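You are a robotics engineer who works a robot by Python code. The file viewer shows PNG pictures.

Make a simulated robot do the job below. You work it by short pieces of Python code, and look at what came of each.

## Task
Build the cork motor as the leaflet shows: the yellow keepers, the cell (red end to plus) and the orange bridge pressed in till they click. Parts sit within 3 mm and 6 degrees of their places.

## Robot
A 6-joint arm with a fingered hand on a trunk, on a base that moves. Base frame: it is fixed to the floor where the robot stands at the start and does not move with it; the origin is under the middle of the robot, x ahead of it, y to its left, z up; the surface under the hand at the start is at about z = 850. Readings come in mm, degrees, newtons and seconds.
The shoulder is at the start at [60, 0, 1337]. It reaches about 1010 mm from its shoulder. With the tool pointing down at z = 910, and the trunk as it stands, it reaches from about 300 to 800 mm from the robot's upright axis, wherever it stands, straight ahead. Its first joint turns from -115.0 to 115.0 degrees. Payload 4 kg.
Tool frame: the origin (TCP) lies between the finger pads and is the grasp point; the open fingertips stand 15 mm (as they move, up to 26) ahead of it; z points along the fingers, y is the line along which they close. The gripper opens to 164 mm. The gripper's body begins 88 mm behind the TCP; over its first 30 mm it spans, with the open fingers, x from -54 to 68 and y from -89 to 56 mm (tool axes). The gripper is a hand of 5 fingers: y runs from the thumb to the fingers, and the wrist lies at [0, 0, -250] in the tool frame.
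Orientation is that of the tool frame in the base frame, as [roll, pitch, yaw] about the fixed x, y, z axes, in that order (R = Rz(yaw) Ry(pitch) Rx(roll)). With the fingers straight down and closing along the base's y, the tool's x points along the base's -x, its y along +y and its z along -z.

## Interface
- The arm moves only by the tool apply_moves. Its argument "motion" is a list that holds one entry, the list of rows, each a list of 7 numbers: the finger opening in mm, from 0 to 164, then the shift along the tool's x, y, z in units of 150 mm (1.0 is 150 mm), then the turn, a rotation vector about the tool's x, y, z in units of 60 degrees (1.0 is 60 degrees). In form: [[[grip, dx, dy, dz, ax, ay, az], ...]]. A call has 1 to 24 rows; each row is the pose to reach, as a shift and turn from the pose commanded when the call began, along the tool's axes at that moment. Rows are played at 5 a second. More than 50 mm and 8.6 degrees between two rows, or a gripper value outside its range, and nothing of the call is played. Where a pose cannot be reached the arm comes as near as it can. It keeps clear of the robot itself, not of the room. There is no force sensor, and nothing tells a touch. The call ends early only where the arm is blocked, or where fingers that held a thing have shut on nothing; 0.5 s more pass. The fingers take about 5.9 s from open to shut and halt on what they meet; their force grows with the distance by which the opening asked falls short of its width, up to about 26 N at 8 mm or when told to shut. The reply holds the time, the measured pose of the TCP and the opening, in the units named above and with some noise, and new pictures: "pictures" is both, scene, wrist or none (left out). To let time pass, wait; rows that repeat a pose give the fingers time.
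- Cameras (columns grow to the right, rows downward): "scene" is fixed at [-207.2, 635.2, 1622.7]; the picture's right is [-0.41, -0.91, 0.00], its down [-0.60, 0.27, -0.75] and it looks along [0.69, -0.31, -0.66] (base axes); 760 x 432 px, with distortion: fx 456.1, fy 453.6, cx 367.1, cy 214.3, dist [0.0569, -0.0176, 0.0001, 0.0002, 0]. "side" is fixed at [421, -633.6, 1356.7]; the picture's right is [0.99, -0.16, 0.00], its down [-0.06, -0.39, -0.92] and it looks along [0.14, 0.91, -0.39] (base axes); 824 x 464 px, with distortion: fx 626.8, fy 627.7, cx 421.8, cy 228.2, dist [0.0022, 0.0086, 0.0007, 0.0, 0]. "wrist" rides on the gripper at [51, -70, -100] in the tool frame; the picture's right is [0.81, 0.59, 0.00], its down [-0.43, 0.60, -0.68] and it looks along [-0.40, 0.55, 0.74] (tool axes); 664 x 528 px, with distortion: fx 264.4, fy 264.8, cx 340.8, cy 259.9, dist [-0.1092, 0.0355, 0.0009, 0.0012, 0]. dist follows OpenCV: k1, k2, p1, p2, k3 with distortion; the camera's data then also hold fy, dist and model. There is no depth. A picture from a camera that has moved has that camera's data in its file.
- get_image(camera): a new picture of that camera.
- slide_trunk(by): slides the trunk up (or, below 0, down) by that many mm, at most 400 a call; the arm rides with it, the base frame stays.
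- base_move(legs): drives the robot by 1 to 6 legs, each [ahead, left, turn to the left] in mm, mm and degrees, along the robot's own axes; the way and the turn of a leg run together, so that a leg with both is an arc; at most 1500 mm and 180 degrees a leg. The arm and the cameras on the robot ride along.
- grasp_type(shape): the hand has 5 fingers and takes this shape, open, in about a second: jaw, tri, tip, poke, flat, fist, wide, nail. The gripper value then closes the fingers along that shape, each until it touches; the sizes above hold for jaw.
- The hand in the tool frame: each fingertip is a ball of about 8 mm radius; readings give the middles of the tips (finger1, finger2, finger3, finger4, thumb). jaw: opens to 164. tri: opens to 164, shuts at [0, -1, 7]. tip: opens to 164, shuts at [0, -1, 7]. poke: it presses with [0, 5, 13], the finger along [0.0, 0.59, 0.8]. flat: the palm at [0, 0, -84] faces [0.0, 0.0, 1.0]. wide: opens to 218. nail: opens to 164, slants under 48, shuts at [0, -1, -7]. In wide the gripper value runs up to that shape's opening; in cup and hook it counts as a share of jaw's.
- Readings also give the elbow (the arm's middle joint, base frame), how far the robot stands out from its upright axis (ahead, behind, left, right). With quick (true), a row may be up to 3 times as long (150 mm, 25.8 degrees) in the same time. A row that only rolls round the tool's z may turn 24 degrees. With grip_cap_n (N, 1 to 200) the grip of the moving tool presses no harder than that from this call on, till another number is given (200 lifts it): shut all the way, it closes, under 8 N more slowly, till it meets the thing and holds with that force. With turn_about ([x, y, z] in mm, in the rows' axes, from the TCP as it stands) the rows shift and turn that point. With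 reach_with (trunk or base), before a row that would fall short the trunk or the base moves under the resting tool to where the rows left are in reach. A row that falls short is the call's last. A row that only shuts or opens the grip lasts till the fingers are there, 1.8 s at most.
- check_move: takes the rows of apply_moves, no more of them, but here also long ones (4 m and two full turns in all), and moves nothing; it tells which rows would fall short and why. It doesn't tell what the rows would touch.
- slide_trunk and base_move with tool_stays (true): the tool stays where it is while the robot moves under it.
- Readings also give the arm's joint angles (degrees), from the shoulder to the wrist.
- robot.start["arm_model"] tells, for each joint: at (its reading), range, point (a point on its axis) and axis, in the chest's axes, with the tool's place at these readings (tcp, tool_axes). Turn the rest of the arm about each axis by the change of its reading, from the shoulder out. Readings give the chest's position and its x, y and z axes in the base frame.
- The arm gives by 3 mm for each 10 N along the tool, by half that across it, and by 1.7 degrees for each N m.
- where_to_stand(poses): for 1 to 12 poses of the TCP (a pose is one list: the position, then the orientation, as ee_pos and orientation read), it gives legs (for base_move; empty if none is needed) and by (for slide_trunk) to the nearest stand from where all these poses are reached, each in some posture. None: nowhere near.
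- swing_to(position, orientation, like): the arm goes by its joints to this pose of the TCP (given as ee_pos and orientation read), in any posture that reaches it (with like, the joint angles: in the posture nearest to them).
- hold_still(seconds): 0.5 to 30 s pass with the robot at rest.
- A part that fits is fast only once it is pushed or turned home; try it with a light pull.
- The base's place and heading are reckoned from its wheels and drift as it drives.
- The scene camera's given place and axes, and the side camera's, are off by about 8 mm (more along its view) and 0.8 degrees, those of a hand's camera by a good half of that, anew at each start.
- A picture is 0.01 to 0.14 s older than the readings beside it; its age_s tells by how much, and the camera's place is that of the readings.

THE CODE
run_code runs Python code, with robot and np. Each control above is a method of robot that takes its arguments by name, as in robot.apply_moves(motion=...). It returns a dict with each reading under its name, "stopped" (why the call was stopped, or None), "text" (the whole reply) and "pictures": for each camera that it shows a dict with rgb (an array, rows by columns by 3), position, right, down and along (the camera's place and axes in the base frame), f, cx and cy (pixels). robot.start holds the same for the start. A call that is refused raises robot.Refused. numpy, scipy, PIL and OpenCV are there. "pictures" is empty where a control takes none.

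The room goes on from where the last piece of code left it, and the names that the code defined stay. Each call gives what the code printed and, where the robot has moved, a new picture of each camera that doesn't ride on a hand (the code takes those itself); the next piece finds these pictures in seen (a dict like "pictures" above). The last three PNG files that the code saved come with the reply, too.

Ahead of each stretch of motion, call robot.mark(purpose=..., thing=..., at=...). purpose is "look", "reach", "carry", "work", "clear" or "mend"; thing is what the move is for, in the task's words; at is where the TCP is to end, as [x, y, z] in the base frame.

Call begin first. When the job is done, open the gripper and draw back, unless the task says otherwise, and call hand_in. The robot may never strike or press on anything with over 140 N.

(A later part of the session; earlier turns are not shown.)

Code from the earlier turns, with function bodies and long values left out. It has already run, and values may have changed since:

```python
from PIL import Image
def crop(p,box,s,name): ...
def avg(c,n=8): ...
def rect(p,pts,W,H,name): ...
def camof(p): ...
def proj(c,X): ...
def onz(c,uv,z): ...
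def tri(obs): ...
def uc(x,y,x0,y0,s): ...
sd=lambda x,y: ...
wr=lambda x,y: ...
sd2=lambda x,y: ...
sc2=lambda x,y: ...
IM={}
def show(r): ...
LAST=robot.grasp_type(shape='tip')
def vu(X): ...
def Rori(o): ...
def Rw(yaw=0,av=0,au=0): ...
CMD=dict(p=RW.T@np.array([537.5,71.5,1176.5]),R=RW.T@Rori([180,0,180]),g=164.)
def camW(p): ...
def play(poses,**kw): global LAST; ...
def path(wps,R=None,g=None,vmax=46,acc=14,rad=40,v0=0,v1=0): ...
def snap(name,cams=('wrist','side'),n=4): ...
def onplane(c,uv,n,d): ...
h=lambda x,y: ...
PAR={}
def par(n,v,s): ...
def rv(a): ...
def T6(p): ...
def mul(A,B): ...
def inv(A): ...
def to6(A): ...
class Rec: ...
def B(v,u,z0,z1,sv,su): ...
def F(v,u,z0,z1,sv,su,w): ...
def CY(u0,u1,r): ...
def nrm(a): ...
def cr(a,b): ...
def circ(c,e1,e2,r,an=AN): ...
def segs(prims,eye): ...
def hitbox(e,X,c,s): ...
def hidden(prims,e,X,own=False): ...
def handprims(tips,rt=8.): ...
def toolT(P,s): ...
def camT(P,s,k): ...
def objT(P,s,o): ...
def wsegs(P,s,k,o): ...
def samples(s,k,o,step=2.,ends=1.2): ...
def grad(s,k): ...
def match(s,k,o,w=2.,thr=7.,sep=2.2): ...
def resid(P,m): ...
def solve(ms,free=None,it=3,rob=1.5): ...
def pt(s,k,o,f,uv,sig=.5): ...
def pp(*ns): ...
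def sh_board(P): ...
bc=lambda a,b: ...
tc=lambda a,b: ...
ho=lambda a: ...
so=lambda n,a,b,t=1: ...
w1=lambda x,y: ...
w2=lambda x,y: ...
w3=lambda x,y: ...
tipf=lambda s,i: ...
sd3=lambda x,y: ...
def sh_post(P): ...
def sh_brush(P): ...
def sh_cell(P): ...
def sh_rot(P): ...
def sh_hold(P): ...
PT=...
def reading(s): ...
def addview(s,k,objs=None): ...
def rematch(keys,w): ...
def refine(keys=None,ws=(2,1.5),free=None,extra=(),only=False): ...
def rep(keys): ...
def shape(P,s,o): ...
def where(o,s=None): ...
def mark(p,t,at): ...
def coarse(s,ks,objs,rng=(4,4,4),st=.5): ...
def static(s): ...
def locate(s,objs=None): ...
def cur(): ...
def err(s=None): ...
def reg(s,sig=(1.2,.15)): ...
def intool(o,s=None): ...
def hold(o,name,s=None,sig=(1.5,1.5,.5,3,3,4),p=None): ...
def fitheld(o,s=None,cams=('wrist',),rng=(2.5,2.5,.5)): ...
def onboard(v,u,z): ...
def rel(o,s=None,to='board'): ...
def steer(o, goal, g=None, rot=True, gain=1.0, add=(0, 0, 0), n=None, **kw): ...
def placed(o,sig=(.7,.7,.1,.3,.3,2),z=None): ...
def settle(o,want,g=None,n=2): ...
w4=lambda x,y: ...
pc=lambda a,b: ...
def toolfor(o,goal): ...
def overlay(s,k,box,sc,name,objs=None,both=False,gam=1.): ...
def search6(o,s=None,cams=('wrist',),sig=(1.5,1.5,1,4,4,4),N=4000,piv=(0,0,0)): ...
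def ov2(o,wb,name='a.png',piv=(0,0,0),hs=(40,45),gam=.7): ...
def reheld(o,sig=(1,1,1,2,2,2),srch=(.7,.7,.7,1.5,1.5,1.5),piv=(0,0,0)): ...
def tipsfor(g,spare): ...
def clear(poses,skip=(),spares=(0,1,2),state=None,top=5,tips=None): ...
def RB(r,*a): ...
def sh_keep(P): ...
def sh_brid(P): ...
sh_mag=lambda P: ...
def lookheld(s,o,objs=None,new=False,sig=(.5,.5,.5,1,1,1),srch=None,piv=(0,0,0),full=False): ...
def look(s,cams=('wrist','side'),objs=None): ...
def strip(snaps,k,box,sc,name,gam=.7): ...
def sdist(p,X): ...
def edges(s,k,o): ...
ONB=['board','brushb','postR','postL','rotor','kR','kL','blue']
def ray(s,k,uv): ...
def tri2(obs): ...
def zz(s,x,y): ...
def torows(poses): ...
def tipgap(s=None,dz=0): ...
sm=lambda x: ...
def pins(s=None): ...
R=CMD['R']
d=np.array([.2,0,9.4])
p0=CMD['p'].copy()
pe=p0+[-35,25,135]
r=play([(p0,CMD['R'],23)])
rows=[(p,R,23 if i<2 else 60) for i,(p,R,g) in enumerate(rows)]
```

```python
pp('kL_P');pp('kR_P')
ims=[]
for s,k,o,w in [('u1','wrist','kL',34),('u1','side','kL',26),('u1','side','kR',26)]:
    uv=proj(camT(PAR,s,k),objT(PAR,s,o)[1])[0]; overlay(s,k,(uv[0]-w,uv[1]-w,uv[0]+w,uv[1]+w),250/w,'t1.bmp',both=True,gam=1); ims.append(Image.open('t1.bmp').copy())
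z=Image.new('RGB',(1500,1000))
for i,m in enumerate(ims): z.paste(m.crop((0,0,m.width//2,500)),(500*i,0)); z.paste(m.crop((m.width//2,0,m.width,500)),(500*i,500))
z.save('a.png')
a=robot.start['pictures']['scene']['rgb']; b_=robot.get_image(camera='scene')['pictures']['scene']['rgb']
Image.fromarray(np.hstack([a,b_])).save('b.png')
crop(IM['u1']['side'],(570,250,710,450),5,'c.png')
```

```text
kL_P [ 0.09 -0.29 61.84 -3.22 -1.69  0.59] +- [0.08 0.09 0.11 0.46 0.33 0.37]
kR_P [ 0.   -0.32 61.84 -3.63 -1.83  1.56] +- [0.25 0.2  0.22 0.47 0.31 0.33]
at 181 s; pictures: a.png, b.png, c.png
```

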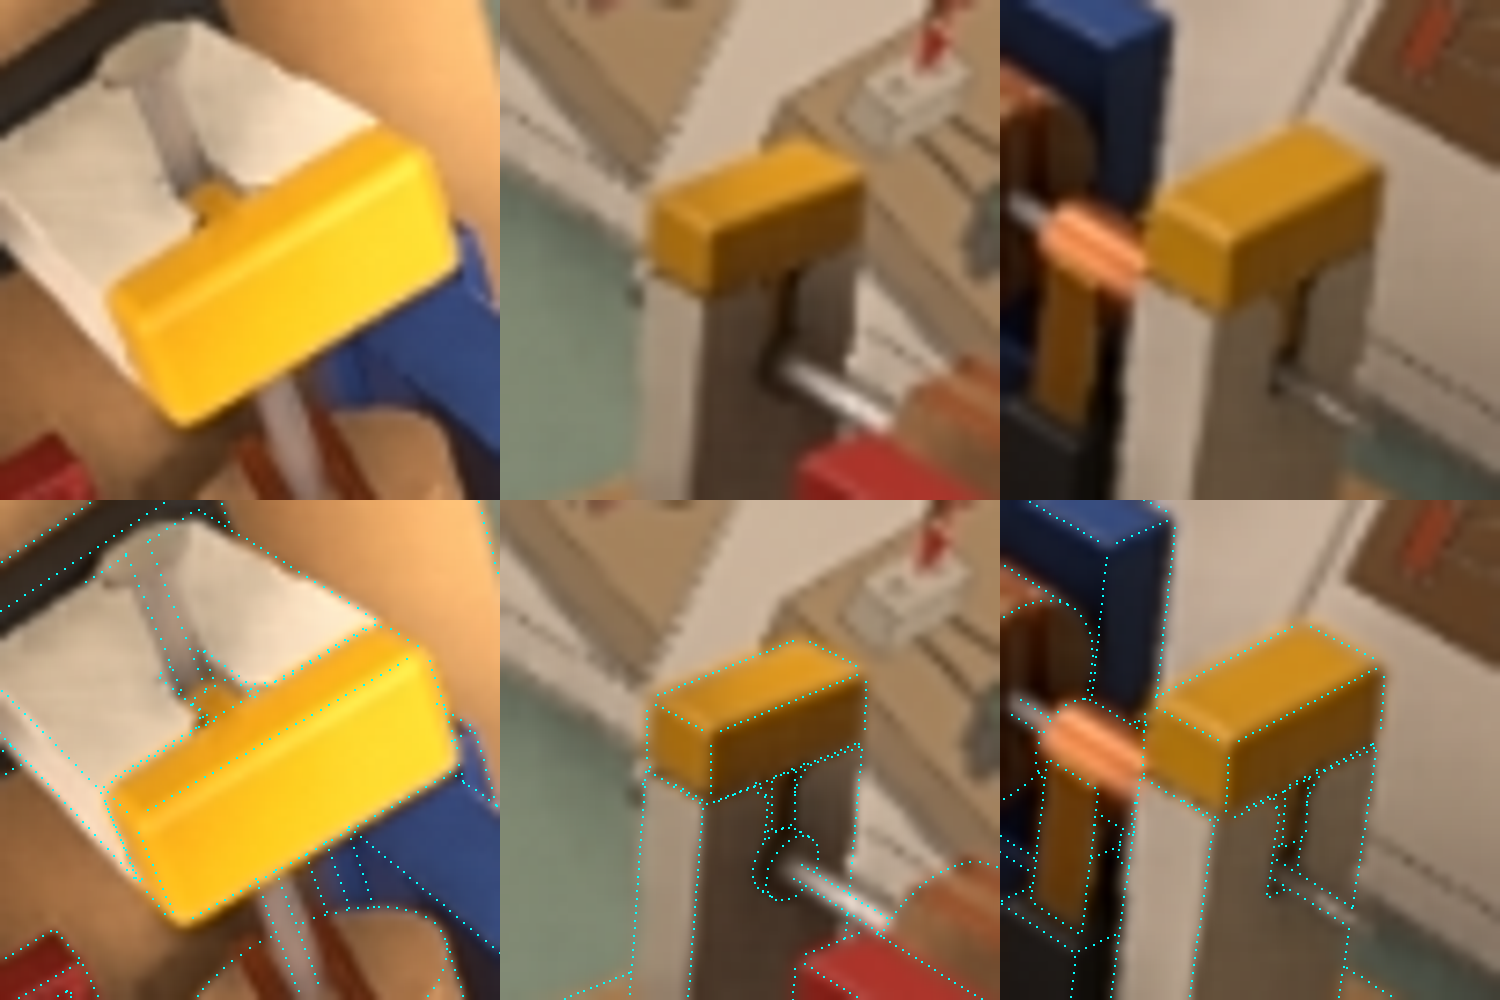

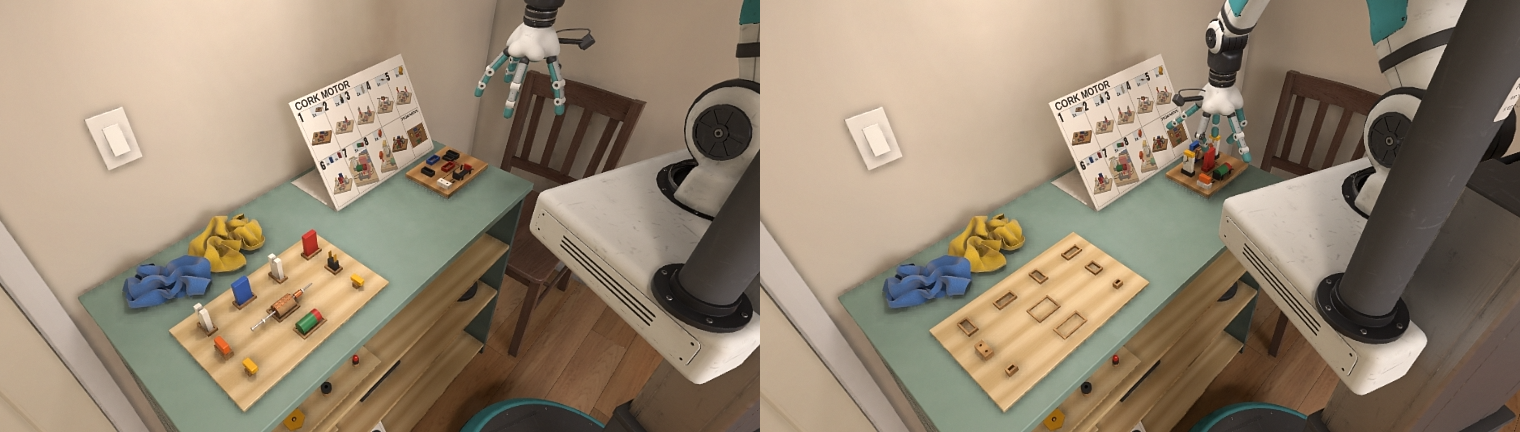

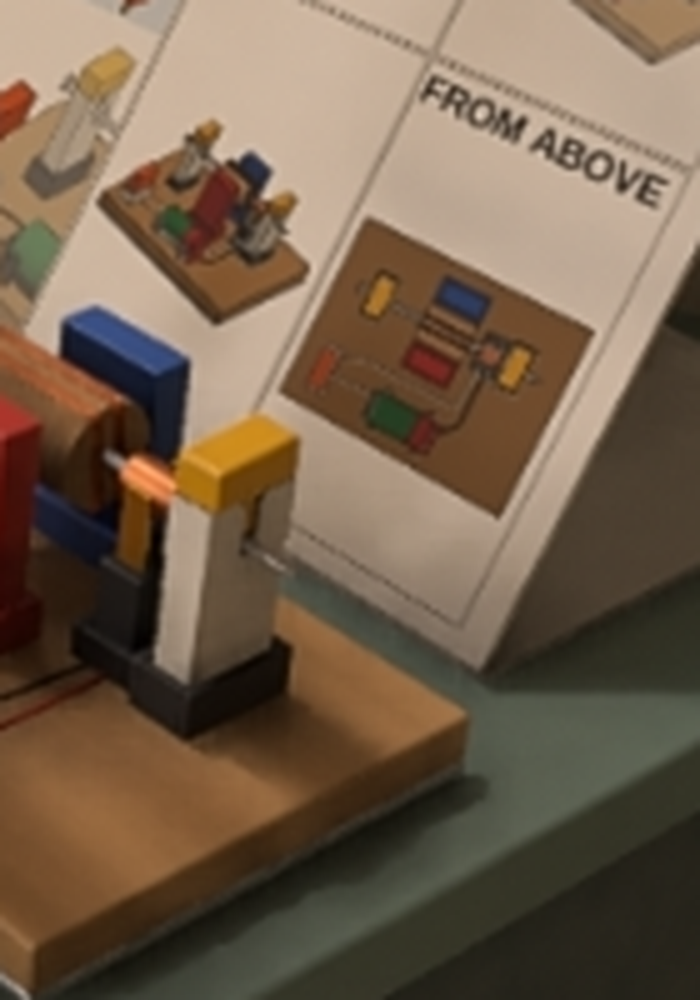

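Request:
hand_in()

```text
Handed in.
```

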